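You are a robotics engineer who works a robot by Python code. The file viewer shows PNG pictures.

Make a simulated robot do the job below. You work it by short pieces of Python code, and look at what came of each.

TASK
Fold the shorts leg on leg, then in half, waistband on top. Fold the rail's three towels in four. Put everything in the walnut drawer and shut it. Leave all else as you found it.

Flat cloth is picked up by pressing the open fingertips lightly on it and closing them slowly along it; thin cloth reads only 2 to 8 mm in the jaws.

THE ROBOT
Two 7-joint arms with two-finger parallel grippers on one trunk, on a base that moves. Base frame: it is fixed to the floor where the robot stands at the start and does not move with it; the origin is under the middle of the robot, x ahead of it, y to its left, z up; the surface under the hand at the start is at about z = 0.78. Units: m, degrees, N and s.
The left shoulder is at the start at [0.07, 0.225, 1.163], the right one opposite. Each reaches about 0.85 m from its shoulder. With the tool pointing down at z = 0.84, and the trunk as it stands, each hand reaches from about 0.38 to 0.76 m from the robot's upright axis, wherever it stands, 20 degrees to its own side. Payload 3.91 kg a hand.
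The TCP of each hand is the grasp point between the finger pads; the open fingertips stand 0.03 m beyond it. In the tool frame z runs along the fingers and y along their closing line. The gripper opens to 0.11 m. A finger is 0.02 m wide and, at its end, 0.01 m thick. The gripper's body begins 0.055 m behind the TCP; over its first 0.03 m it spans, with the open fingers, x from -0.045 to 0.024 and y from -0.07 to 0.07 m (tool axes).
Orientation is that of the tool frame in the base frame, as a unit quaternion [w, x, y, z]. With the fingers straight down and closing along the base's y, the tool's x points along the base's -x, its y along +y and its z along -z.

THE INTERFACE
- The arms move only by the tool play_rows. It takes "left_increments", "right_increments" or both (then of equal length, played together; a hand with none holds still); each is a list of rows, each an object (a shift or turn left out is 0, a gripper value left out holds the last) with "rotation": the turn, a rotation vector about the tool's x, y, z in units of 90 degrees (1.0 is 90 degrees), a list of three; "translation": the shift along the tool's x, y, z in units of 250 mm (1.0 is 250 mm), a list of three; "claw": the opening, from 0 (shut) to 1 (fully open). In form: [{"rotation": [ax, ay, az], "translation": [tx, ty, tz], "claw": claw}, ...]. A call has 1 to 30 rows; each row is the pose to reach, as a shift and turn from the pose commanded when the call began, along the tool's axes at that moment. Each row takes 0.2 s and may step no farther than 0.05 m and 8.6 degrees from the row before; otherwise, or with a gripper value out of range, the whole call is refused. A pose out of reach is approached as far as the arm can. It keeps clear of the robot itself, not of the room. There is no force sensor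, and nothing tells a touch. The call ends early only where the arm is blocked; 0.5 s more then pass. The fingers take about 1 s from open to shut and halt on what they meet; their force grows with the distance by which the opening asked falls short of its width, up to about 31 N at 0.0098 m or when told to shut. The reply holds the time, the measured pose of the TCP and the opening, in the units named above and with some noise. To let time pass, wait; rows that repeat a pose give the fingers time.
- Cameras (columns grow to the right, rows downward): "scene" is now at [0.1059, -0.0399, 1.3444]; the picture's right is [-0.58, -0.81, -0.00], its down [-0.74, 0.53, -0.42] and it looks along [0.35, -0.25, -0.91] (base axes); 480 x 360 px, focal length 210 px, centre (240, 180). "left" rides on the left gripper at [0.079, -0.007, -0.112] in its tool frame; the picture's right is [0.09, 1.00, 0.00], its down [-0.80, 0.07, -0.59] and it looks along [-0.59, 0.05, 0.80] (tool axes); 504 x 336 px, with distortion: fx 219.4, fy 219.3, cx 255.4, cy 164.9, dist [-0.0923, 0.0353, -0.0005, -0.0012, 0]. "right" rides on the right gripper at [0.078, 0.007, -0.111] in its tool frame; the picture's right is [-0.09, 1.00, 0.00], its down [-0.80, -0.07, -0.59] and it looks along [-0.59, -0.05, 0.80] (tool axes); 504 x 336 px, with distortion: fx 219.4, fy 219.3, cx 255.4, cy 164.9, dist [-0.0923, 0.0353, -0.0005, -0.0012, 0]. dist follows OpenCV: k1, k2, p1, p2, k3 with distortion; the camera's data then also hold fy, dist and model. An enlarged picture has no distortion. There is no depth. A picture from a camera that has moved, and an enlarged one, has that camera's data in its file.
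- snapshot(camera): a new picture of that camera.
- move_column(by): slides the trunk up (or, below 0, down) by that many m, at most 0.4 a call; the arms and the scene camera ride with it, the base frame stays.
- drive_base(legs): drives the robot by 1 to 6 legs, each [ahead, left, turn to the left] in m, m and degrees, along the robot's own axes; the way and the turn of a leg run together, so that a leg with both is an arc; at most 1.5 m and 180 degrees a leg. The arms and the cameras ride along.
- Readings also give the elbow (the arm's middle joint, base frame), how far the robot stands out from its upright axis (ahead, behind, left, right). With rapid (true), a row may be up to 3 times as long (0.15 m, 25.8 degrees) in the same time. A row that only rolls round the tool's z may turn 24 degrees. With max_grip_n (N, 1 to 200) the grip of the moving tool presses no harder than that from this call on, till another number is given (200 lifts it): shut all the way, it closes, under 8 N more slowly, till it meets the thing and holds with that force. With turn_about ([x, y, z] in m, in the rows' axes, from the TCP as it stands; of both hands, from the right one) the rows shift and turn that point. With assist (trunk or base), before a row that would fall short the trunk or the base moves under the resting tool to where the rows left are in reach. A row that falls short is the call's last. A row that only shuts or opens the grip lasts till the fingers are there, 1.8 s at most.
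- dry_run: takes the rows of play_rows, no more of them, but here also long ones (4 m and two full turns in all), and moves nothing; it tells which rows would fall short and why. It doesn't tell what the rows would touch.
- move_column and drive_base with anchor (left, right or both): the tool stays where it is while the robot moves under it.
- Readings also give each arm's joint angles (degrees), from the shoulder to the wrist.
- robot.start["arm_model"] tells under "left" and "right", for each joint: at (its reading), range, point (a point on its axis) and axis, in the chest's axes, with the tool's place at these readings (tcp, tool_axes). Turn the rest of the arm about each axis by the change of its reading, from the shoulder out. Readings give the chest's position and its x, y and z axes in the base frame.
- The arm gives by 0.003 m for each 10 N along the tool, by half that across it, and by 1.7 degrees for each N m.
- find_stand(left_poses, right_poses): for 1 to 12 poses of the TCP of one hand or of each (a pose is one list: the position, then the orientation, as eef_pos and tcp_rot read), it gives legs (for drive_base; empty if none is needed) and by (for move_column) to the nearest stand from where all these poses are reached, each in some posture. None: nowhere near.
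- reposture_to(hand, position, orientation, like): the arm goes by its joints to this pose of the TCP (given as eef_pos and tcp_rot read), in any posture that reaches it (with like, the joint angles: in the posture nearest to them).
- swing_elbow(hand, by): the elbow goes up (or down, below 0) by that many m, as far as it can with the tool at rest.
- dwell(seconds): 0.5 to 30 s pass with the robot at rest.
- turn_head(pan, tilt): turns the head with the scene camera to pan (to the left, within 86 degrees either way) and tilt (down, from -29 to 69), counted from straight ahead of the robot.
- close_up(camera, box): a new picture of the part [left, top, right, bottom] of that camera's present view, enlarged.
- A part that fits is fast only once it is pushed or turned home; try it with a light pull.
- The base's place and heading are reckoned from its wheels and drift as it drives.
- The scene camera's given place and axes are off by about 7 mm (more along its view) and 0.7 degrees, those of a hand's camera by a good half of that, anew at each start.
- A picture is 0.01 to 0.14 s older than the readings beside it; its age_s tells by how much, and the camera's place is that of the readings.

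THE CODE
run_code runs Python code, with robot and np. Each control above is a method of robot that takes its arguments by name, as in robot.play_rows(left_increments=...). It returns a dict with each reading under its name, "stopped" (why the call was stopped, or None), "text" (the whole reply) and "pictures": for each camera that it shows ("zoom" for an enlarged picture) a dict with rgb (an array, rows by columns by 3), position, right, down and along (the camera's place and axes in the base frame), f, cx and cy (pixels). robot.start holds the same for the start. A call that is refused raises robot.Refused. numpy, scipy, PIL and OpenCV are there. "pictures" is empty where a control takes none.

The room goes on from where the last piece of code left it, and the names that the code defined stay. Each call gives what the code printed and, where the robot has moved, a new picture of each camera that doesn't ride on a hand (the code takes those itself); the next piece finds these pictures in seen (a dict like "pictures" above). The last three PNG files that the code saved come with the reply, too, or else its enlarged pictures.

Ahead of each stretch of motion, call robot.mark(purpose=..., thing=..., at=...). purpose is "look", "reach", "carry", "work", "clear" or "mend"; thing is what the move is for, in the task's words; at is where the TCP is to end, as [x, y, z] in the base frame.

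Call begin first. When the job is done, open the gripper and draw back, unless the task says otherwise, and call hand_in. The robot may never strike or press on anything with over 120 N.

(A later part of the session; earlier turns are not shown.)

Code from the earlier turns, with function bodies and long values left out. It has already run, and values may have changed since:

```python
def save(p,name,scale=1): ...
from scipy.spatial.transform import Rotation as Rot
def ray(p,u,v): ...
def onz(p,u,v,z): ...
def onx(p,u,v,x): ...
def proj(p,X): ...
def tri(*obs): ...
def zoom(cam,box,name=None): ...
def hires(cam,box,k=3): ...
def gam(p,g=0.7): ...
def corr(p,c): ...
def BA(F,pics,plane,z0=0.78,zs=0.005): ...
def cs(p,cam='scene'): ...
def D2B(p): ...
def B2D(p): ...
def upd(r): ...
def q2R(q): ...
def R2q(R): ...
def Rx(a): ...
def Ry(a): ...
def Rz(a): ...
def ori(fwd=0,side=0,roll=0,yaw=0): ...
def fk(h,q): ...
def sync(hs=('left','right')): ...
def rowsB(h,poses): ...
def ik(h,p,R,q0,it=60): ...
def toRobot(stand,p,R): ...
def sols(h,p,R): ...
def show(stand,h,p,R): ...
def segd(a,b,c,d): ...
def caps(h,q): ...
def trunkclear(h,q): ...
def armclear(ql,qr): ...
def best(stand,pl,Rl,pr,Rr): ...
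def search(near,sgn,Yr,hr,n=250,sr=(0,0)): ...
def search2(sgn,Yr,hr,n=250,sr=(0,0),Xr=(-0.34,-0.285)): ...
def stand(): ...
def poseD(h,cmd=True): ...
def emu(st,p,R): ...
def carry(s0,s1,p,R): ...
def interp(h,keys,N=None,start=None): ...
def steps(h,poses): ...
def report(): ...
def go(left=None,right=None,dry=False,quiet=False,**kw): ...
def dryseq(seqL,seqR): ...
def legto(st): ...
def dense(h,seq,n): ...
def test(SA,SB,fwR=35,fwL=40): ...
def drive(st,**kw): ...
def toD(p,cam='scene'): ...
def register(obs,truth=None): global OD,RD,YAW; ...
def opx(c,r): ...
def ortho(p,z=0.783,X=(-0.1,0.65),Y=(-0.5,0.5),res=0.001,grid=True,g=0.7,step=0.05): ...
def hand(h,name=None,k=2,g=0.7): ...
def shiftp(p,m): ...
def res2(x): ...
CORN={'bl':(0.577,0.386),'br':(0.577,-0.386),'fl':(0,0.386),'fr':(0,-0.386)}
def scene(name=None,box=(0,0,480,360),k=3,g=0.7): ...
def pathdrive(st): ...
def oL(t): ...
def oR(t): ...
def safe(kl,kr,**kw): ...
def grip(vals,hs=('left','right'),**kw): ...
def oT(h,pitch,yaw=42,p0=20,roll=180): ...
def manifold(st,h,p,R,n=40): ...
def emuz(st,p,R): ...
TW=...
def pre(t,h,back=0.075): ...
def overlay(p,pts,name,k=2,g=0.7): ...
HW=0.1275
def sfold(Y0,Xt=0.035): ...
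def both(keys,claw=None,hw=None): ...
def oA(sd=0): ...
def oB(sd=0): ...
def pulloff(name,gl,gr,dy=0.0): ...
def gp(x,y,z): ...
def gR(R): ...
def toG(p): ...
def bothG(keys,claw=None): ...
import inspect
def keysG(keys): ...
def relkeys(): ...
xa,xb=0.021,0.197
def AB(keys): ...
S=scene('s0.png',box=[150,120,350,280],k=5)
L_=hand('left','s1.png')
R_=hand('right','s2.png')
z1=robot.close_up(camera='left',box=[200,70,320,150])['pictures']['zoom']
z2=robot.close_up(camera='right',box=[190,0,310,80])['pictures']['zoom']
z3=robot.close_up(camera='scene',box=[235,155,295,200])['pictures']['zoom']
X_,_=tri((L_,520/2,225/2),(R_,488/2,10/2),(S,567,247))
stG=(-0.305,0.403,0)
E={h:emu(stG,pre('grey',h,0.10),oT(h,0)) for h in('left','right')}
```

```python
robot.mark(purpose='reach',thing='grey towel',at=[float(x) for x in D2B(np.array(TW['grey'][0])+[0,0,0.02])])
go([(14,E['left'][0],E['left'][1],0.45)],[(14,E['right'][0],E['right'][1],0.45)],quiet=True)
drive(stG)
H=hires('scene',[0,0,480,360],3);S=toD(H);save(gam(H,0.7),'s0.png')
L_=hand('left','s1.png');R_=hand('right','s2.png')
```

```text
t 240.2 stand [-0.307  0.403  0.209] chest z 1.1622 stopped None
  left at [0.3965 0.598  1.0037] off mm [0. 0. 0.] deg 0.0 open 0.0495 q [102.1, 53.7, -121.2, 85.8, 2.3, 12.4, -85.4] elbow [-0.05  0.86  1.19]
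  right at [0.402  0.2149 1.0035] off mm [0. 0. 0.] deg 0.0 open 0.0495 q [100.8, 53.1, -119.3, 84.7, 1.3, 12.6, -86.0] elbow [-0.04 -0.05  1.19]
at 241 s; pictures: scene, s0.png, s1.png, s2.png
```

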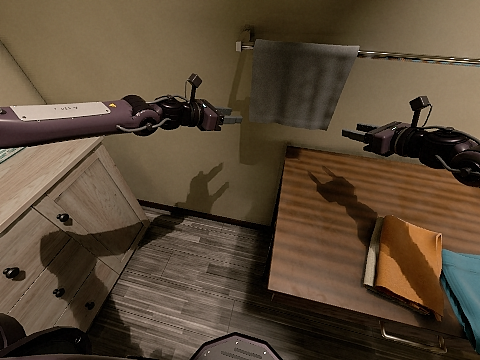

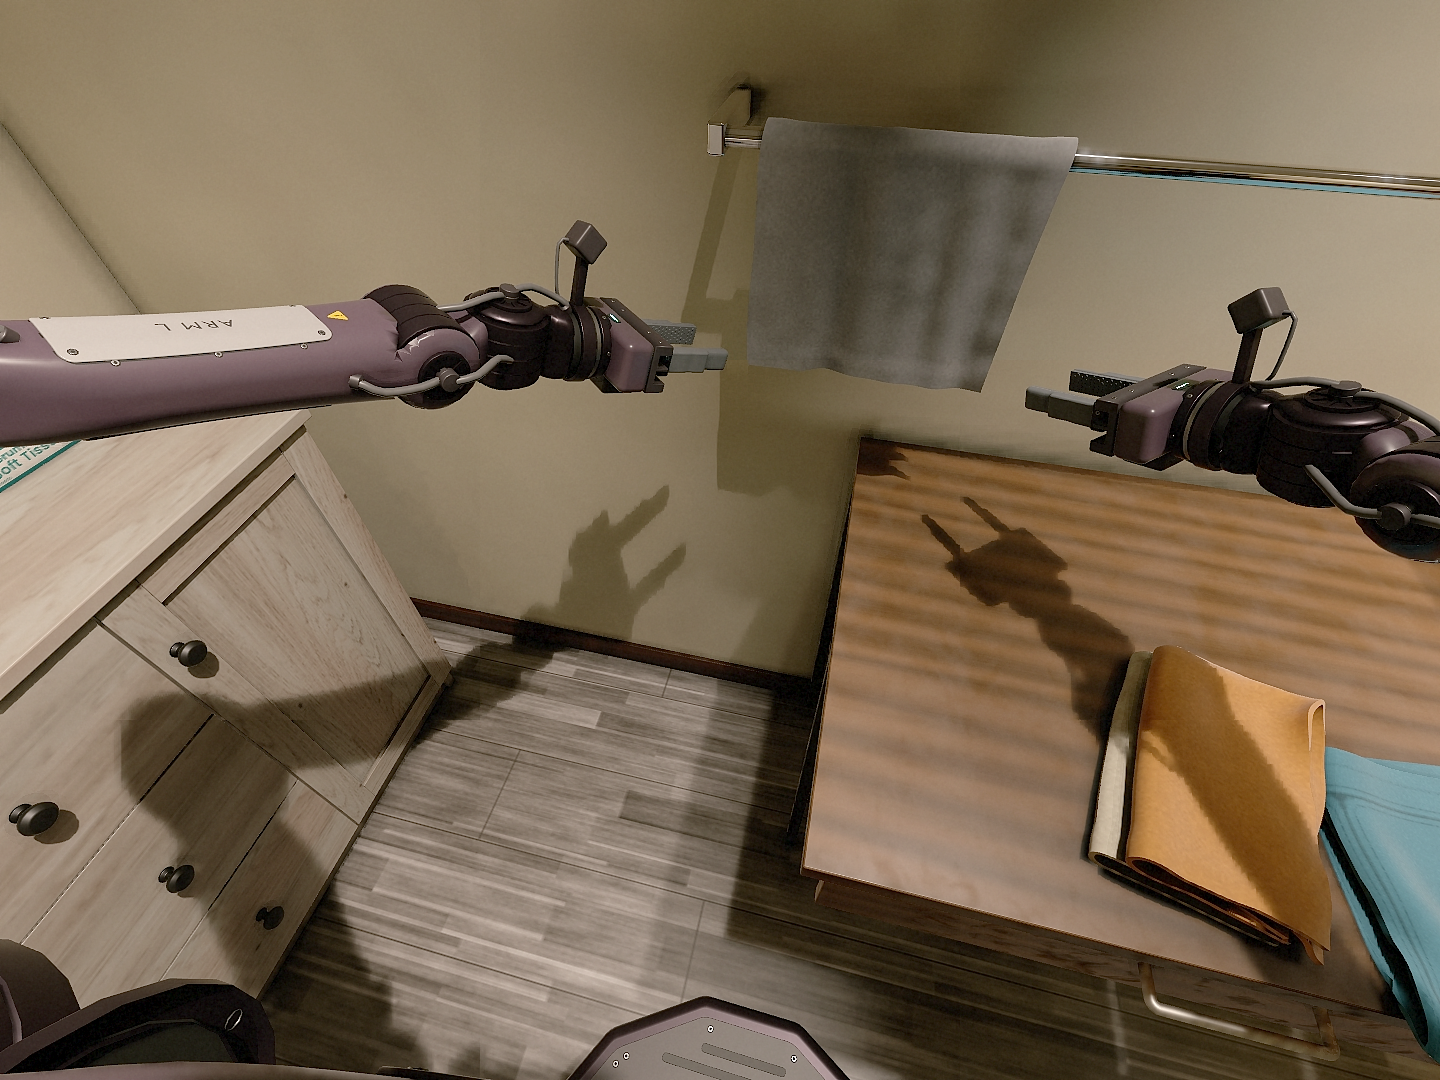

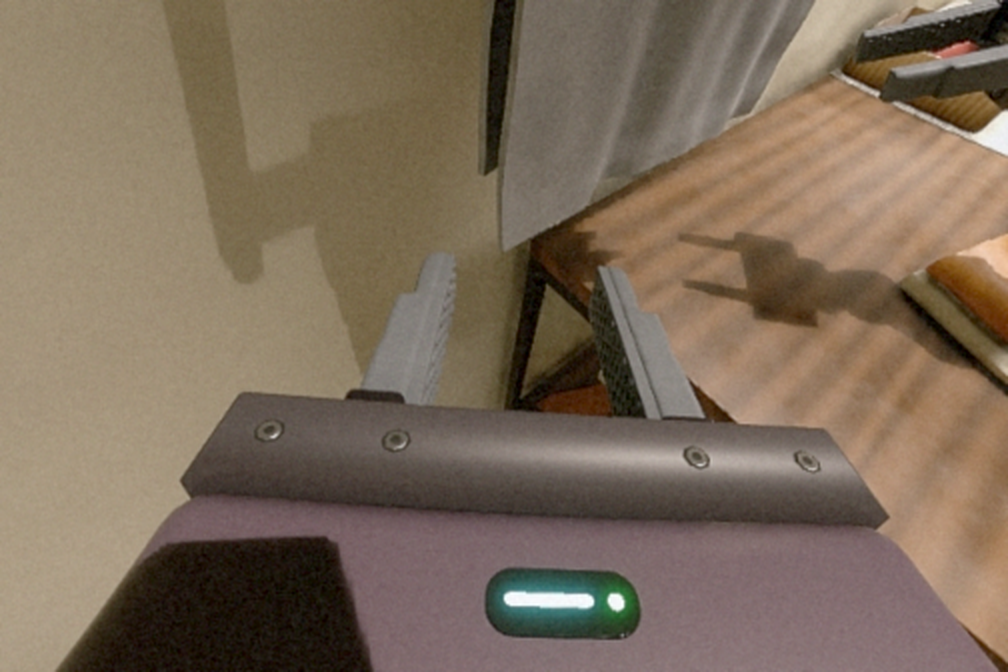

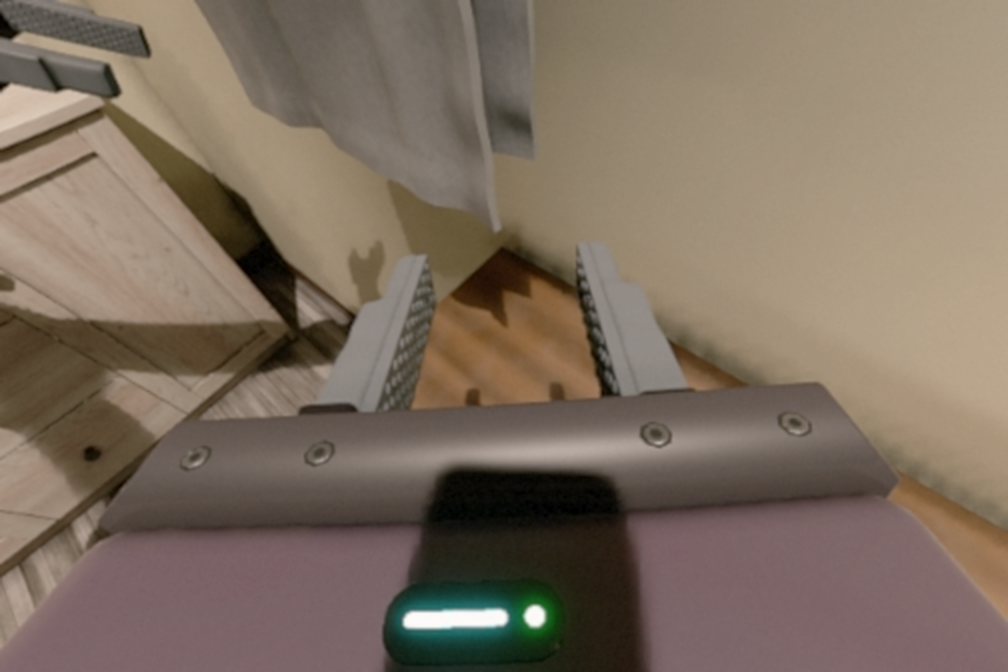

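```python
fl=onz(S,803,868,0.78);bl=onz(S,860,437,0.78);fe=onz(S,1380,1011,0.78);print(np.round(fl,4),np.round(bl,4),np.round(fe,4),CORN)
L2=hand('left','s1.png');R2=hand('right','s2.png')
print(tri((S,748,364),(L_,504/2,250/2),(R_,252/2,104/2)))
print(tri((S,981,391),(R_,497/2,231/2),(L_,752/2,113/2)))
```

```text
[-0.0009  0.39    0.78  ] [0.5798 0.3992 0.78  ] [ 0.0063 -0.035   0.78  ] {'bl': (0.577, 0.386), 'br': (0.577, -0.386), 'fl': (0, 0.386), 'fr': (0, -0.386)}
(array([0.4667, 0.5453, 0.948 ]), [0.0013, 0.0009, 0.0008])
(array([0.4704, 0.2855, 0.9497]), [0.0012, 0.0003, 0.0013])
at 241 s; pictures: s1.png, s2.png
```

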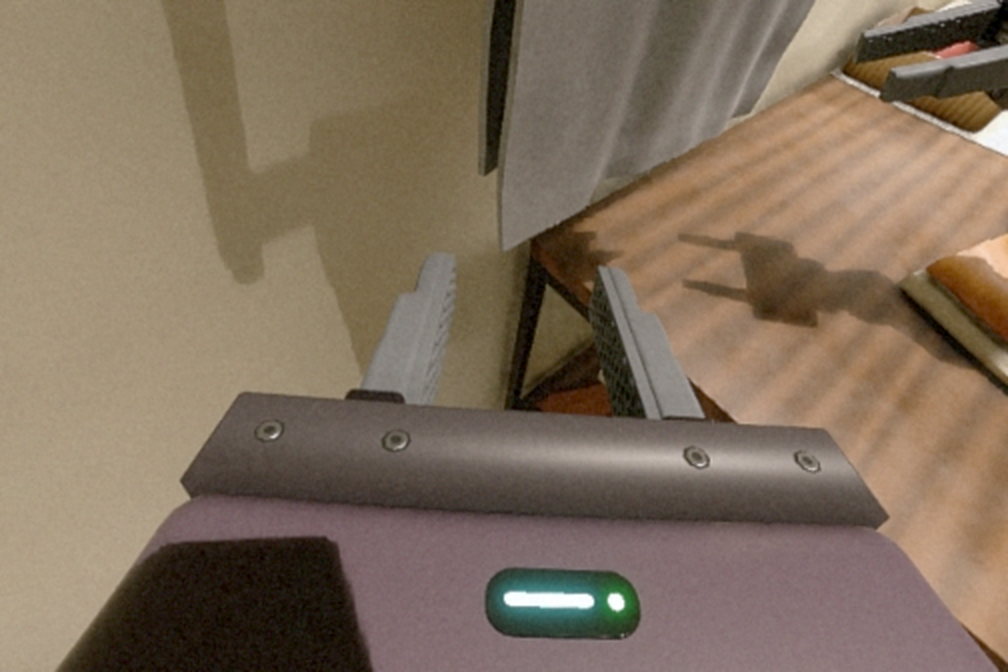

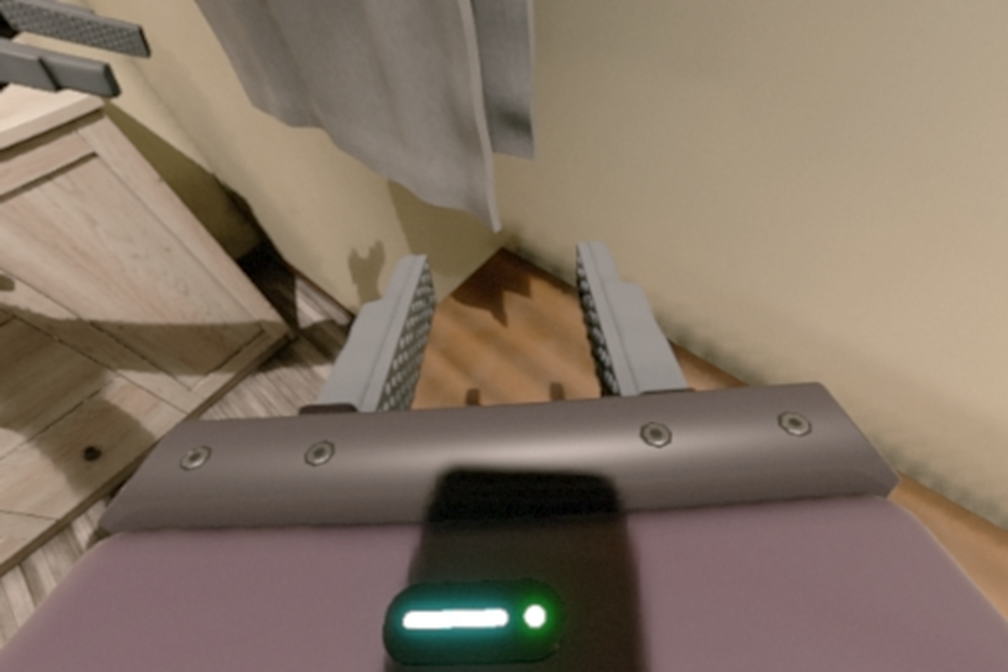

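```python
cl=D2B(tri((S,748,364),(L_,504/2,250/2),(R_,252/2,104/2))[0]);cr=D2B(tri((S,981,391),(R_,497/2,231/2),(L_,752/2,113/2))[0])
register(dict(fl=fl,bl=bl,fe=fe),dict(fe=(0,-0.039)))
cl=B2D(cl);cr=B2D(cr);print(cl,cr,stand())
gl=cl+[0,0,0.02]+0.003*oT('left',0)[:,2];gr=cr+[0,0,0.02]+0.003*oT('right',0)[:,2]
if safe([(2,gl-0.07*oT('left',0)[:,2],oT('left',0),0.44),(8,gl,oT('left',0),0.42)],[(2,gr-0.07*oT('right',0)[:,2],oT('right',0),0.44),(8,gr,oT('right',0),0.42)]):
    L_=hand('left','s1.png');R_=hand('right','s2.png');S=scene('s0.png',box=[200,70,380,160],k=5)
```

```text
turn 0.84 shift [0.0063 0.0043] res [ 1.5654  0.2551 -2.1879 -0.4932  0.6225  0.2381]
[0.4683 0.5343 0.948 ] [0.4681 0.2744 0.9497] (np.float64(-0.30708135195111735), np.float64(0.4029851500431728), np.float64(-0.6311321507301964))
{'left': (0.016, 0.3), 'right': (0.02, 0.3)} 8
every row is in reach
t 243.1 stand [-0.307  0.403 -0.631] chest z 1.1622 stopped None
  left at [0.4709 0.533  0.9667] off mm [ 0.5  0.7 -0.2] deg 0.1 open 0.0465 q [91.8, 35.4, -116.8, 63.8, 5.3, 14.0, -82.0] elbow [0.02 0.78 1.16]
  right at [0.4702 0.2769 0.9684] off mm [-0.   0.7 -0.2] deg 0.4 open 0.0465 q [90.9, 33.3, -114.8, 62.5, 3.7, 14.2, -82.7] elbow [0.02 0.03 1.16]
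at 243 s; pictures: scene, s1.png, s2.png, s0.png
```

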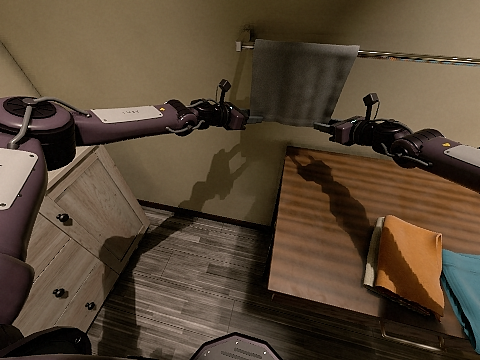

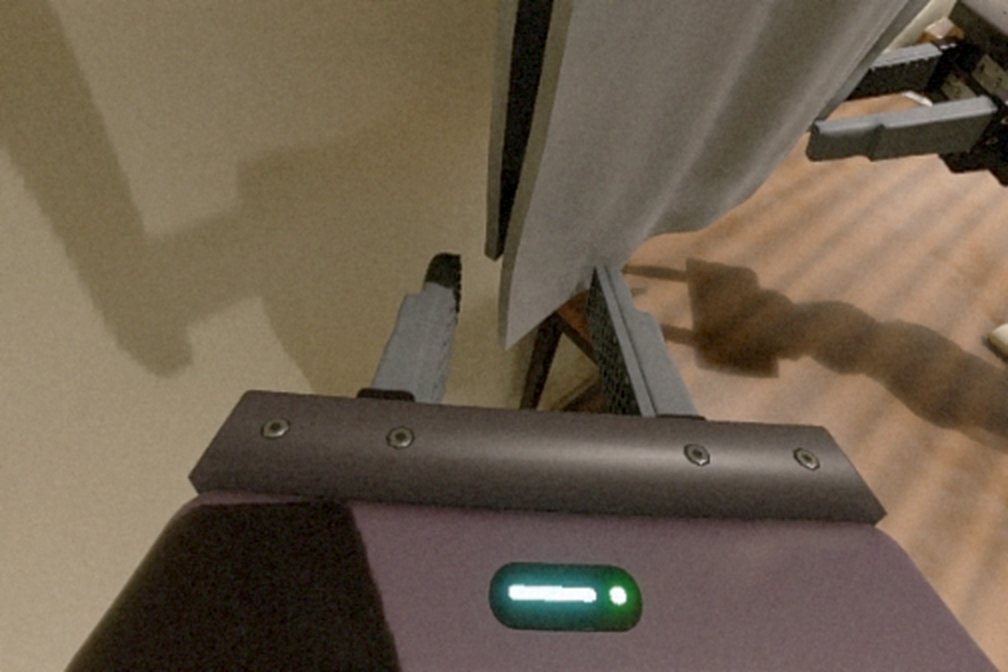

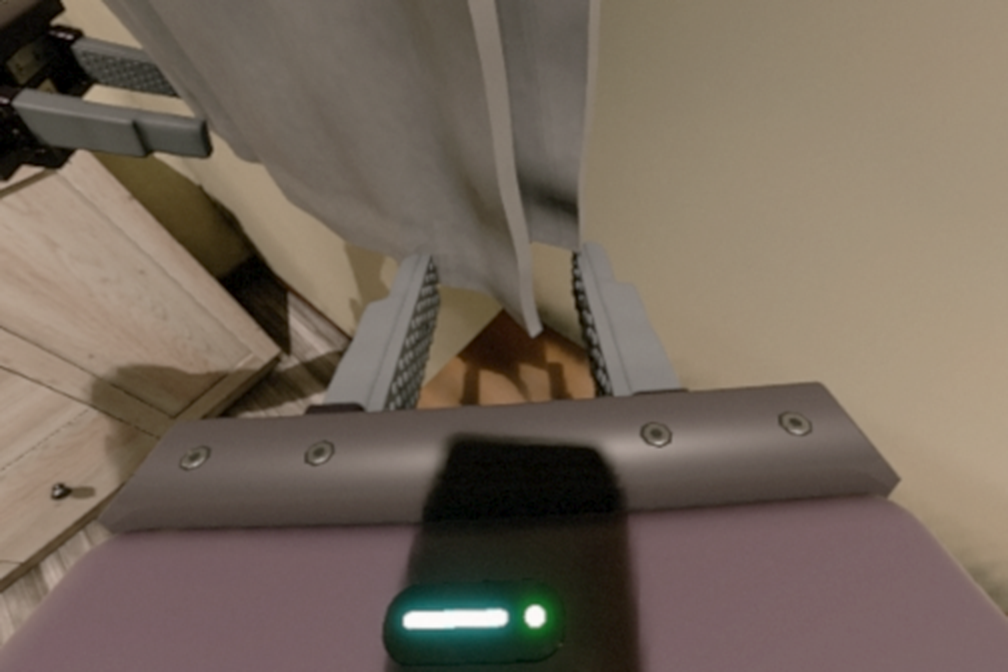

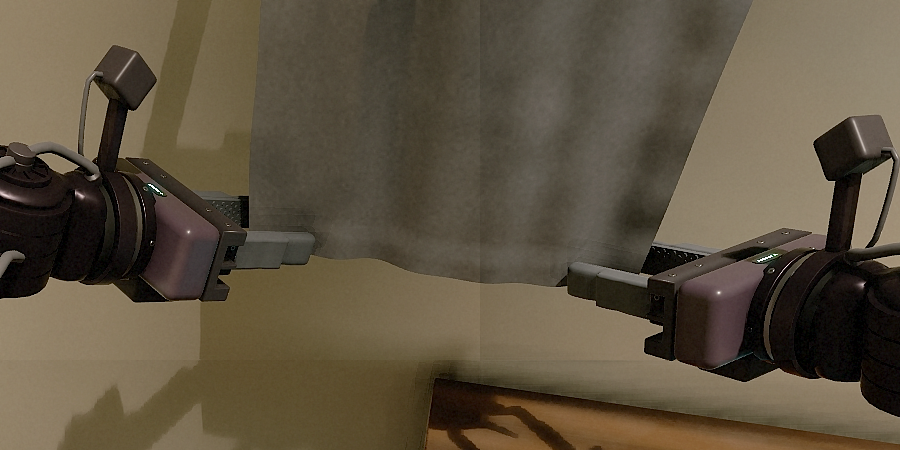

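```python
def fixP(P_,th,t):
    Q=dict(P_);M=Rz(-th);Q['position']=M@(np.array(P_['position'])-np.r_[t,0])
    for k_ in('right','down','along'): Q[k_]=M@np.array(P_[k_])
    return Q
Lo=fixP(L2,0.84,[0.0063,0.0043]);Ro=fixP(R2,0.84,[0.0063,0.0043])
bL=tri((Lo,485/2,174/2),(L_,493/2,258/2));bR=tri((Ro,534/2,158/2),(R_,580/2,250/2));print(bL,bR)
for h,b in(('left',bL[0]),('right',bR[0])):
    p,R=poseD(h);print(h,R.T@(b-p))
```

```text
(array([0.4935, 0.53  , 0.9795]), [0.0004, 0.0004]) (array([0.5006, 0.2714, 0.9776]), [0.0014, 0.0014])
left [ 0.0182 -0.0137  0.0134]
right [0.0151 0.024  0.0151]
at 243 s; pictures: none, as the robot has not moved
```

```python
ok=pulloff('grey',gl,gr,dy=-0.01)
print(ok)
S=scene('s0.png',k=2)
```

```text
t 246.2 stand [-0.307  0.403 -0.631] chest z 1.1622 stopped None
  left at [0.471  0.5325 0.9668] off mm [ 0.7  0.1 -0.1] deg 0.2 open 0.003 q [91.8, 35.3, -116.8, 63.6, 5.2, 14.2, -81.9] elbow [0.02 0.78 1.16]
  right at [0.4703 0.277  0.9682] off mm [ 0.1  0.8 -0.4] deg 0.2 open 0.0027 q [90.7, 33.2, -114.7, 62.1, 3.9, 14.8, -82.9] elbow [0.02 0.03 1.16]
{'left': (0.031, 2.4), 'right': (0.031, 2.4)} 28
every row is in reach
t 253.1 stand [-0.307  0.403 -0.631] chest z 1.1624 stopped None
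  left at [0.2193 0.522  1.5299] off mm [-0.7  0.1 -0.1] deg 0.2 open 0.003 q [160.5, 9.2, -138.3, 34.1, -57.5, 88.8, -56.8] elbow [-0.12  0.66  1.44]
  right at [0.2197 0.2676 1.5296] off mm [-0.3  0.8 -0.4] deg 0.2 open 0.0027 q [159.3, 8.5, -140.5, 31.6, -55.8, 92.1, -57.5] elbow [-0.12  0.14  1.44]
True
at 253 s; pictures: scene, s0.png
```

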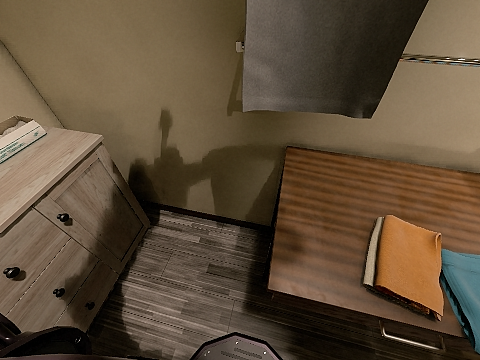

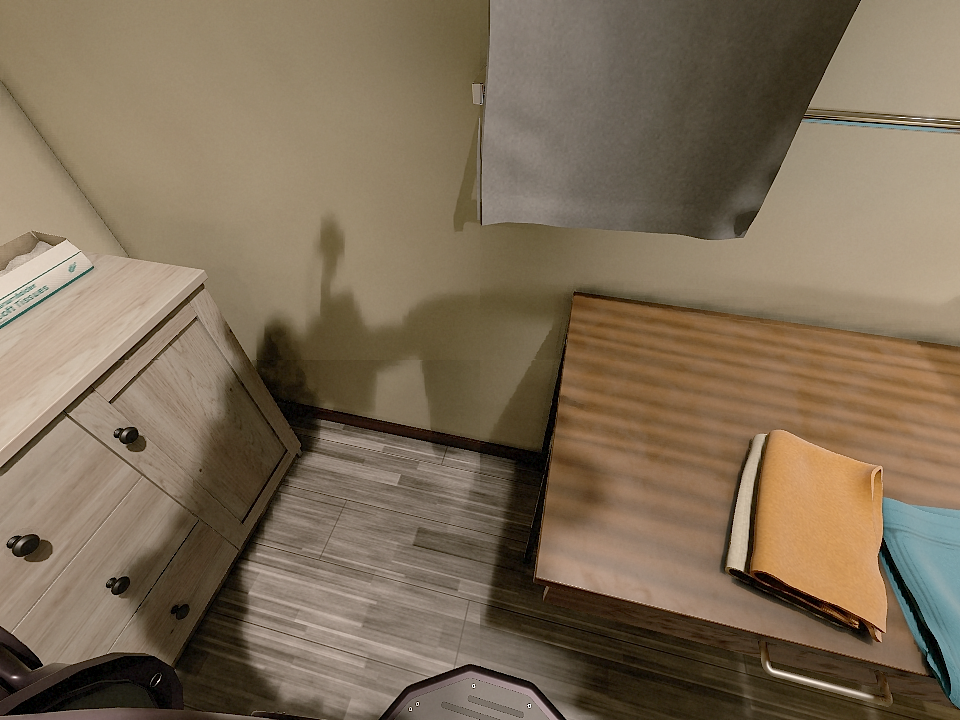

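```python
stF=(-0.317,0.348,-41)
E={h:emu(stF,gp(0.003,0.008+s_*HW,1.275),gR(oT(h,45))) for h,s_ in(('left',1),('right',-1))}
for h in E: print(h,np.round(E[h][0],3))
robot.mark(purpose='carry',thing='grey towel (to the pile)',at=[float(x) for x in D2B(gp(0.003,0.008+HW,1.275))])
if safe([(14,E['left'][0],E['left'][1],None)],[(14,E['right'][0],E['right'][1],None)]):
    pathdrive(stF)
    drive(stF)
    H=hires('scene',[0,0,480,360],3);S=toD(H);save(gam(H,0.7),'s0.png');save(ortho(S,z=0.78),'s1.png')
```

```text
left [0.063 0.615 1.275]
right [0.16  0.38  1.275]
{'left': (0.029, 1.9), 'right': (0.026, 1.9)} 14
every row is in reach
t 257.5 stand [-0.307  0.403 -0.631] chest z 1.1623 stopped None
  left at [0.0624 0.6152 1.2742] off mm [-0.8 -0.1 -0.8] deg 0.2 open 0.0027 q [163.9, 73.2, -100.7, 121.4, -83.2, 42.9, -24.3] elbow [-0.2   0.91  1.26]
  right at [0.1602 0.3809 1.2745] off mm [-0.1  1.4 -0.5] deg 0.3 open 0.0027 q [134.6, 35.7, -95.3, 88.5, -61.7, 55.9, -53.5] elbow [-0.06  0.02  1.34]
[-0.307  0.403 -0.631] [0.0633 0.6154 1.275 ] [0.1603 0.3796 1.275 ]
[-0.306  0.392 -8.705] [0.0906 0.5499 1.275 ] [0.1535 0.3028 1.275 ]
[ -0.306   0.38  -16.779] [0.1084 0.4813 1.275 ] [0.1361 0.2278 1.275 ]
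[ -0.308   0.369 -24.852] [0.1165 0.4108 1.275 ] [0.1082 0.1559 1.275 ]
[ -0.312   0.358 -32.926] [0.1145 0.3399 1.275 ] [0.0706 0.0887 1.275 ]
[ -0.317   0.348 -41.   ] [0.1026 0.27   1.275 ] [0.0238 0.0275 1.275 ]
t 260.0 stand [ -0.317   0.348 -41.731] chest z 1.1623 stopped None
  left at [0.1007 0.2658 1.2744] off mm [0. 0. 0.] deg 0.0 open 0.0027 q [164.0, 73.2, -100.5, 121.5, -83.1, 42.6, -24.0] elbow [0.1  0.66 1.26]
  right at [0.021  0.0245 1.2748] off mm [0. 0. 0.] deg 0.0 open 0.0027 q [134.6, 35.7, -95.4, 88.4, -61.7, 56.1, -53.8] elbow [-0.38 -0.11  1.34]
at 261 s; pictures: scene, s0.png, s1.png
```

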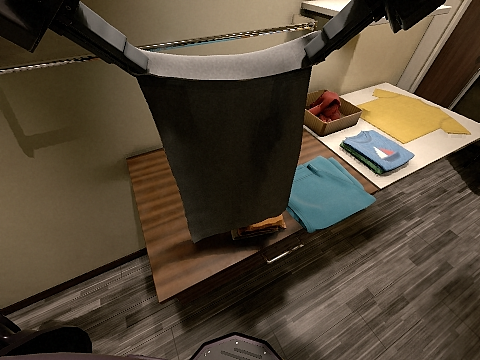

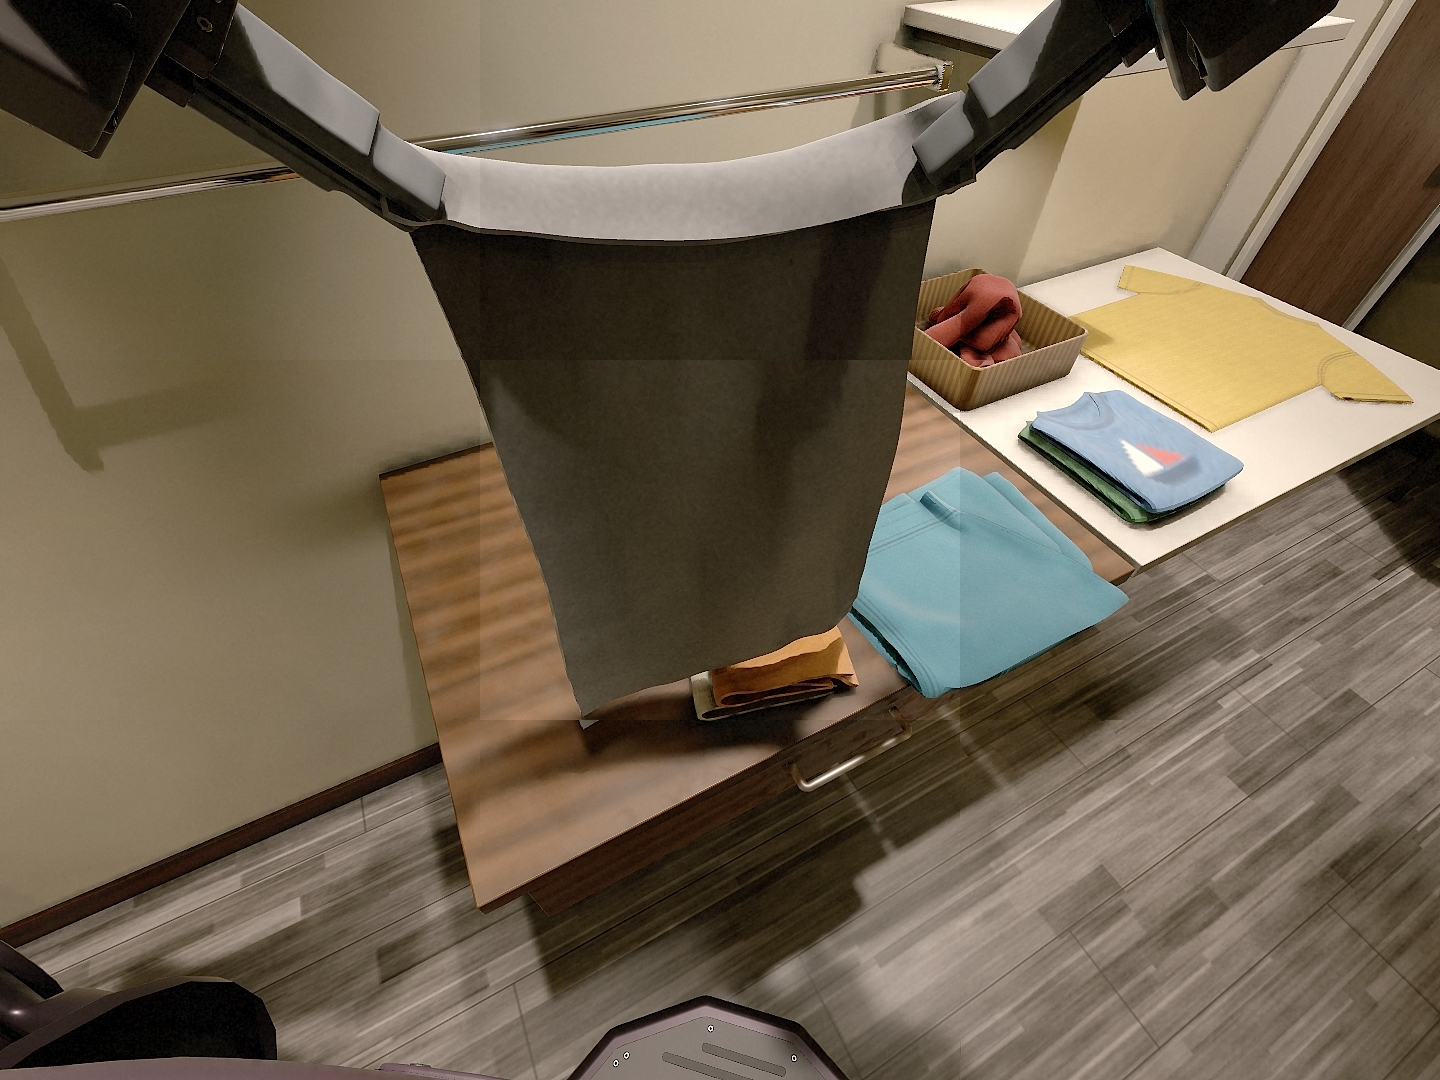

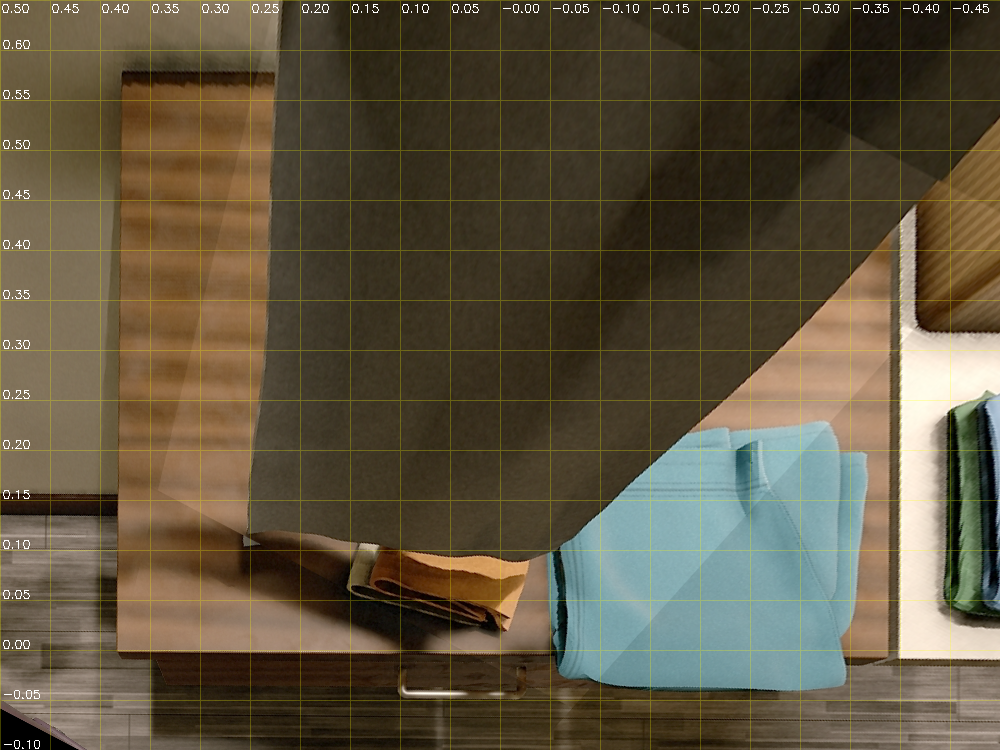

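```python
register(dict(bl=opx(122,72),fl=opx(118,651),fr=opx(890,658)))
S=toD(H);print(stand())
for nm,(c,r,zs) in dict(tl=(582,722,(0.847,0.835)),tm=(715,668,(0.847,0.835)),tr=(852,608,(0.847,0.835)),ofl=(716,700,(0.812,)),ofr=(858,686,(0.803,)),wfl=(698,715,(0.79,)),wfr=(828,695,(0.785,))).items():
    for z in zs: print(nm,np.round(toG(onz(S,c,r,z)),3))
for h in('left','right'): print(toG(poseD(h)[0]))
L_=hand('left','s1.png');R_=hand('right','s2.png')
```

```text
turn -0.52 shift [-0.0038 -0.0036] res [-1.3366 -0.851   0.6874  0.4095  0.6492  0.4415]
(np.float64(-0.3166188650404757), np.float64(0.3490312947017125), np.float64(-41.20876597702201))
tl [-0.019  0.119  0.847]
tl [-0.013  0.121  0.835]
tm [ 0.015 -0.002  0.847]
tm [ 0.022 -0.003  0.835]
tr [ 0.06  -0.146  0.847]
tr [ 0.068 -0.151  0.835]
ofl [ 0.001 -0.001  0.812]
ofr [-0.001 -0.14   0.803]
wfl [-0.     0.017  0.79 ]
wfr [ 0.003 -0.114  0.785]
[0.0023 0.1356 1.2744]
[ 0.0033 -0.1184  1.2748]
at 263 s; pictures: s1.png, s2.png
```

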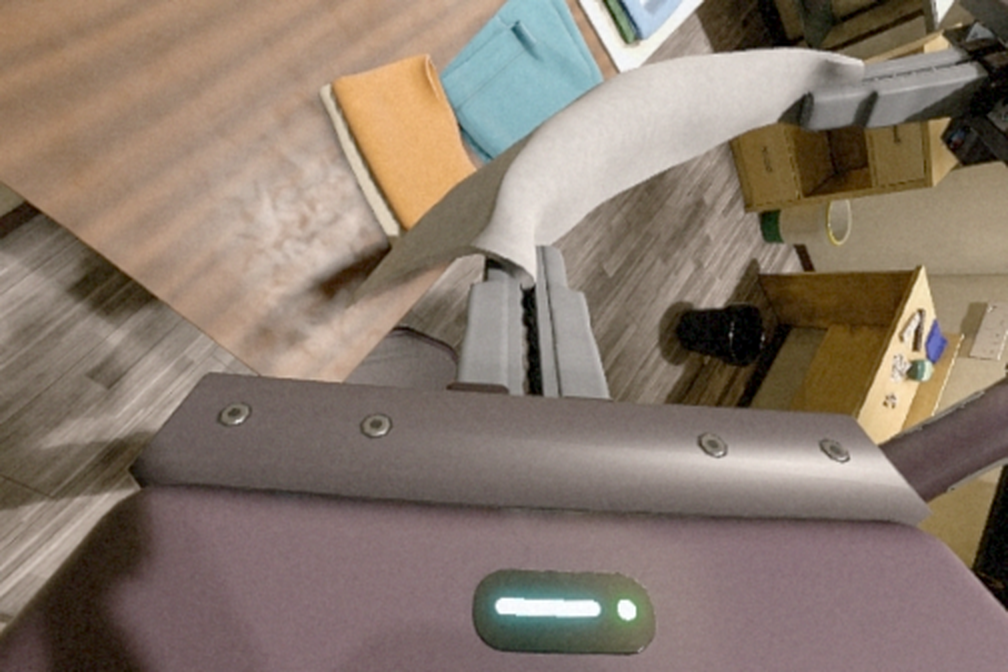

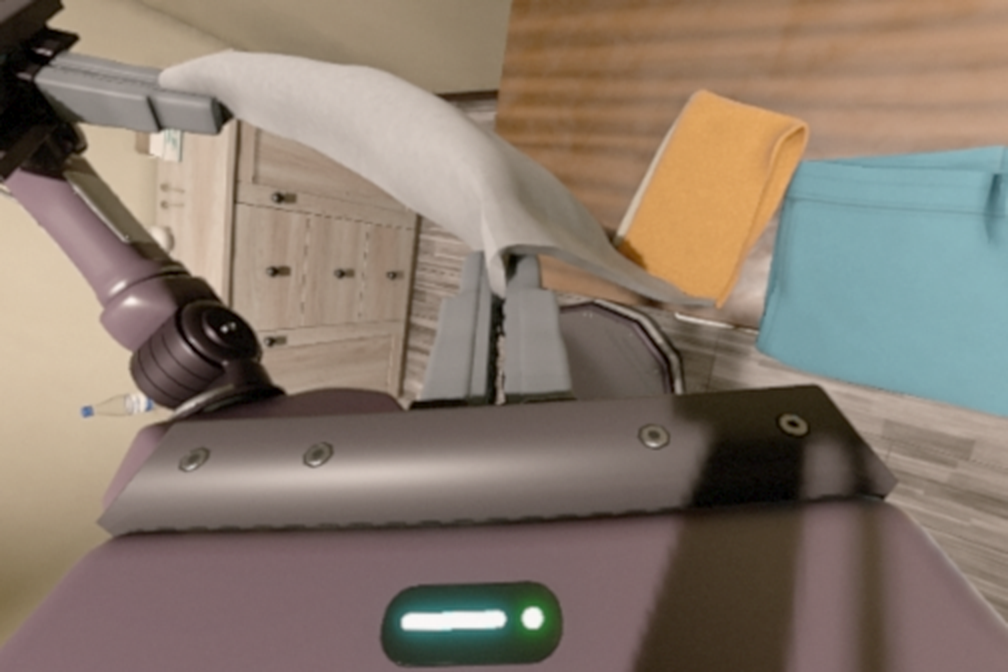

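```python
S=scene('s0.png',box=[160,170,320,270],k=6,g=0.55)
```

```text
at 263 s; pictures: s0.png
```

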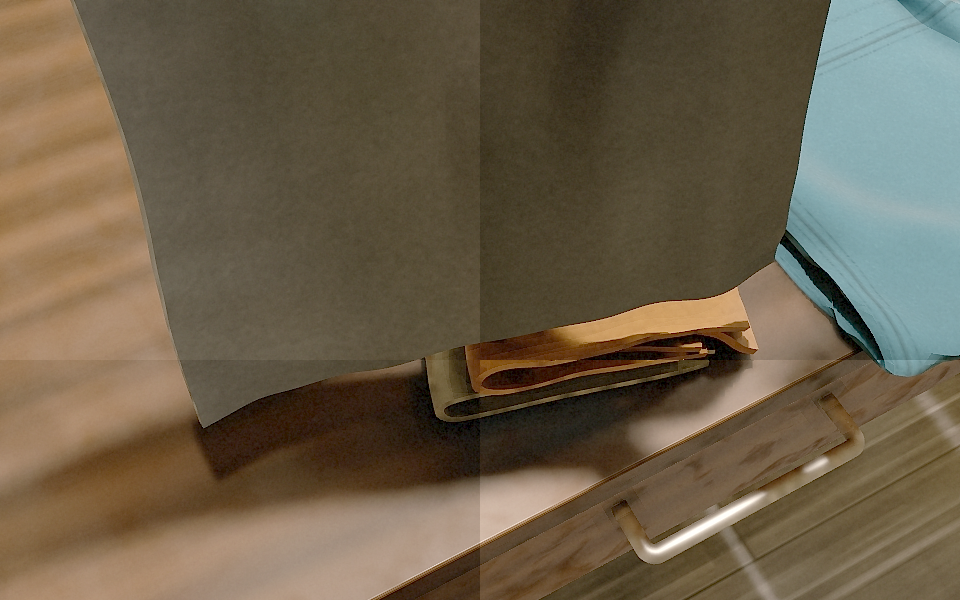

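```python
for nm,(c,r,zs) in dict(tl=(203,428,(0.847,0.835)),tm=(480,343,(0.847,0.835)),tr=(776,261,(0.847,0.835)),ofl=(473,385,(0.812,)),ofr=(757,352,(0.803,)),wfl=(436,415,(0.79,)),wfr=(708,362,(0.785,))).items():
    for z in zs: print(nm,np.round(toG(onz(S,c,r,z)),3))
```

```text
tl [-0.021  0.119  0.847]
tl [-0.014  0.121  0.835]
tm [ 0.001 -0.005  0.847]
tm [ 0.007 -0.006  0.835]
tr [ 0.021 -0.15   0.847]
tr [ 0.028 -0.155  0.835]
ofl [-0.001 -0.001  0.812]
ofr [-0.001 -0.141  0.803]
wfl [-0.003  0.017  0.79 ]
wfr [ 0.006 -0.121  0.785]
at 263 s; pictures: none, as the robot has not moved
```

```python
YC=0.016
robot.mark(purpose='work',thing='grey towel (lay the lower half on the pile)',at=[float(x) for x in D2B(gp(0.235,YC+HW,1.0))])
kl,kr=bothG([(3,0.008,YC,1.244,45),(7,0.064,YC,1.190,46),(22,0.234,YC,1.003,52)])
if safe(kl,kr):
    S=scene('s0.png',box=[140,100,340,280],k=5,g=0.6)
```

```text
{'left': (0.022, 0.4), 'right': (0.022, 0.4)} 22
every row is in reach
t 268.4 stand [ -0.317   0.349 -41.209] chest z 1.1629 stopped None
  left at [0.3245 0.2053 1.0027] off mm [-0.4 -0.9 -0.3] deg 0.2 open 0.0027 q [122.2, 69.8, -122.6, 94.2, -48.0, 27.6, -53.5] elbow [0.14 0.61 1.22]
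  right at [ 0.248  -0.0388  1.0034] off mm [ 1.9 -2.5  0.4] deg 0.4 open 0.0027 q [98.1, -10.9, -129.4, 18.2, -31.0, 73.7, -58.5] elbow [-0.15 -0.    1.19]
at 268 s; pictures: scene, s0.png
```

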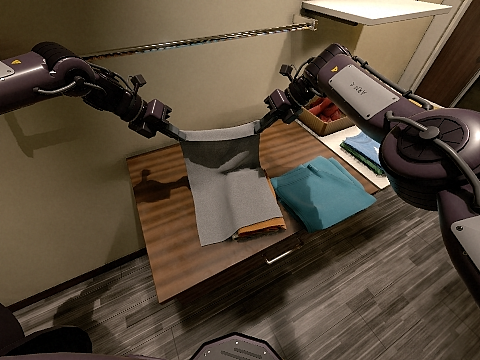

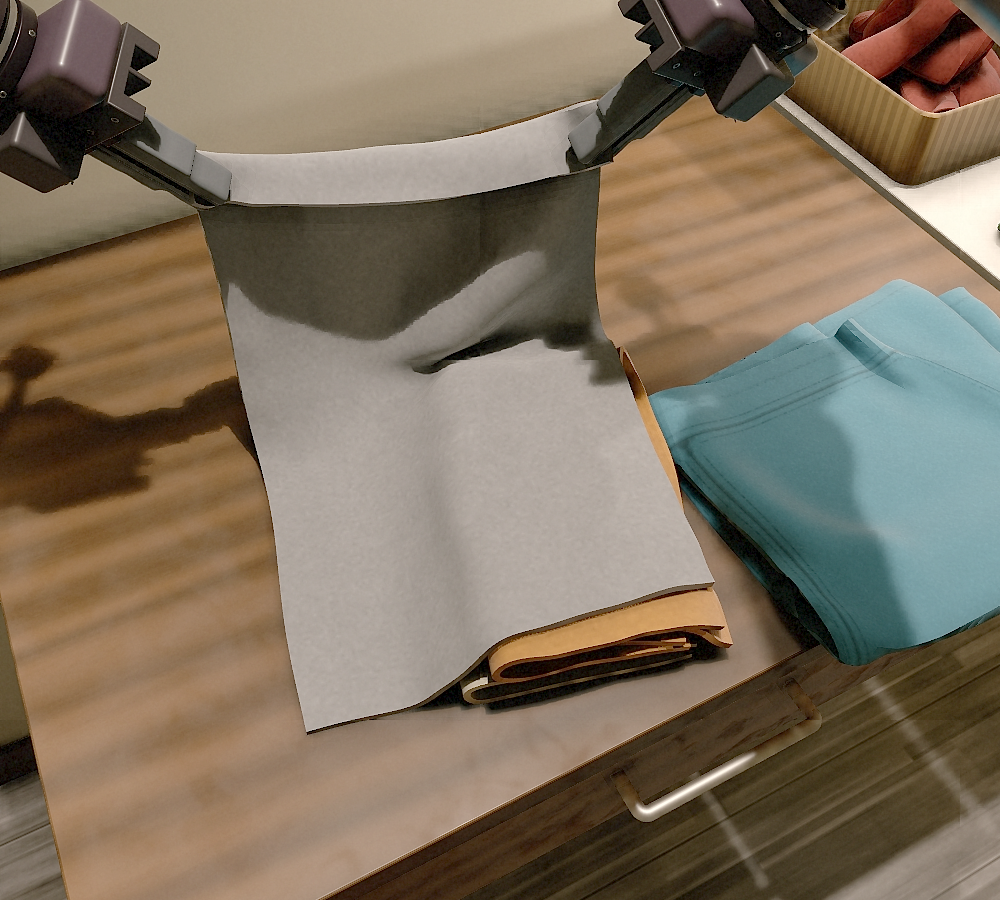

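```python
for nm,(c,r,z) in dict(tl=(307,732,.783),tm=(500,640,.826),tr=(714,583,.815),le=(268,490,.79),re=(640,415,.825),re2=(615,345,.84),ofr=(731,645,.803),ofl=(492,675,.812)).items():
    print(nm,np.round(toG(onz(S,c,r,z)),3))
L_=hand('left','s1.png');R_=hand('right','s2.png')
```

```text
tl [-0.005  0.108  0.783]
tm [ 0.011 -0.006  0.826]
tr [ 0.034 -0.139  0.815]
le [0.166 0.126 0.79 ]
re [ 0.162 -0.125  0.825]
re2 [ 0.215 -0.12   0.84 ]
ofr [-0.001 -0.141  0.803]
ofl [-0.002  0.001  0.812]
at 268 s; pictures: s1.png, s2.png
```

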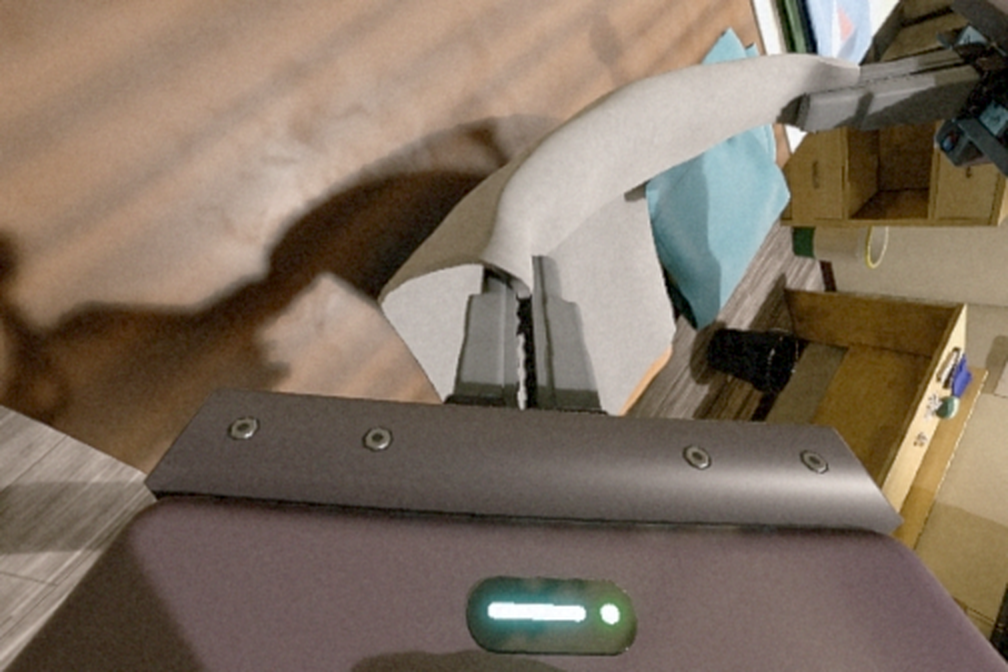

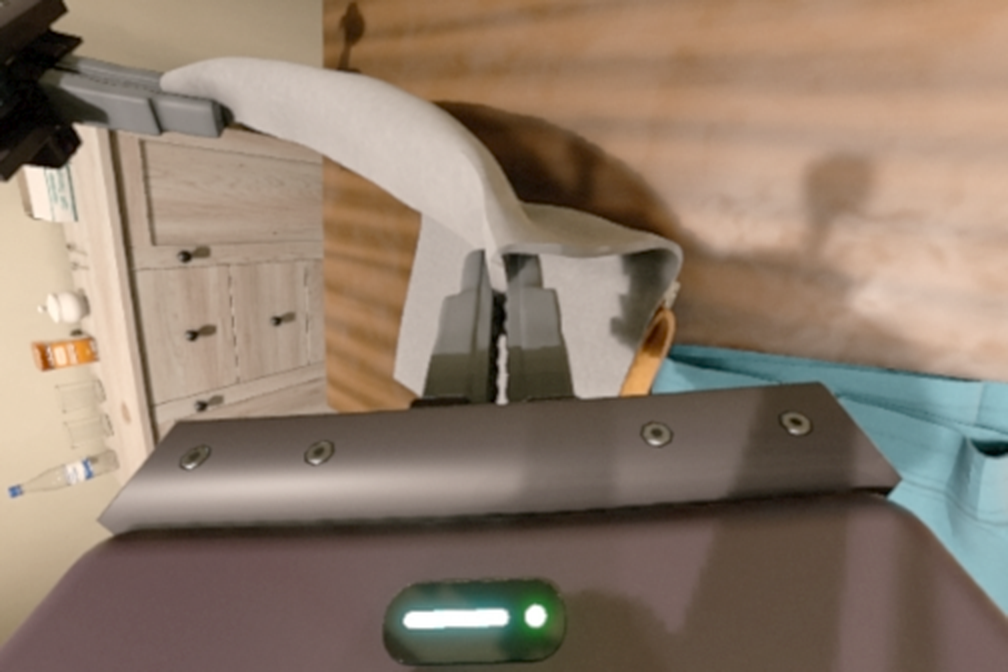

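```python
def kk(h,keys): return [(t,gp(x,y,z),Rz(yw)@gR(oT(h,a_)),None) for t,x,y,z,a_,yw in keys]
kl=kk('left',[(6,0.145,0.131,0.940,58,2),(13,0.052,0.117,0.870,63,5),(19,-0.002,0.109,0.820,65,7)])
kr=kk('right',[(6,0.165,-0.121,0.958,58,2),(13,0.083,-0.132,0.896,63,5),(19,0.033,-0.139,0.851,65,7)])
robot.mark(purpose='work',thing='grey towel (fold in half)',at=[float(x) for x in D2B(kl[-1][1])])
if safe(kl,kr):
    S=scene('s0.png',box=[150,120,350,280],k=5,g=0.6)
    L_=hand('left','s1.png');R_=hand('right','s2.png')
```

```text
{'left': (0.021, 1.1), 'right': (0.016, 1.1)} 19
every row is in reach
t 273.3 stand [ -0.317   0.349 -41.209] chest z 1.1591 stopped None
  left at [0.0909 0.2447 0.8201] off mm [ 1.1 -1.6  0.1] deg 0.3 open 0.0027 q [99.2, 84.1, -131.5, 130.0, -27.3, -3.1, -43.4] elbow [0.11 0.67 1.15]
  right at [ 0.0465 -0.0015  0.8509] off mm [ 0.1 -1.1 -0.1] deg 0.2 open 0.0027 q [96.0, 23.9, -118.0, 77.4, -45.1, 45.4, -72.0] elbow [-0.27 -0.13  1.18]
at 273 s; pictures: scene, s0.png, s1.png, s2.png
```

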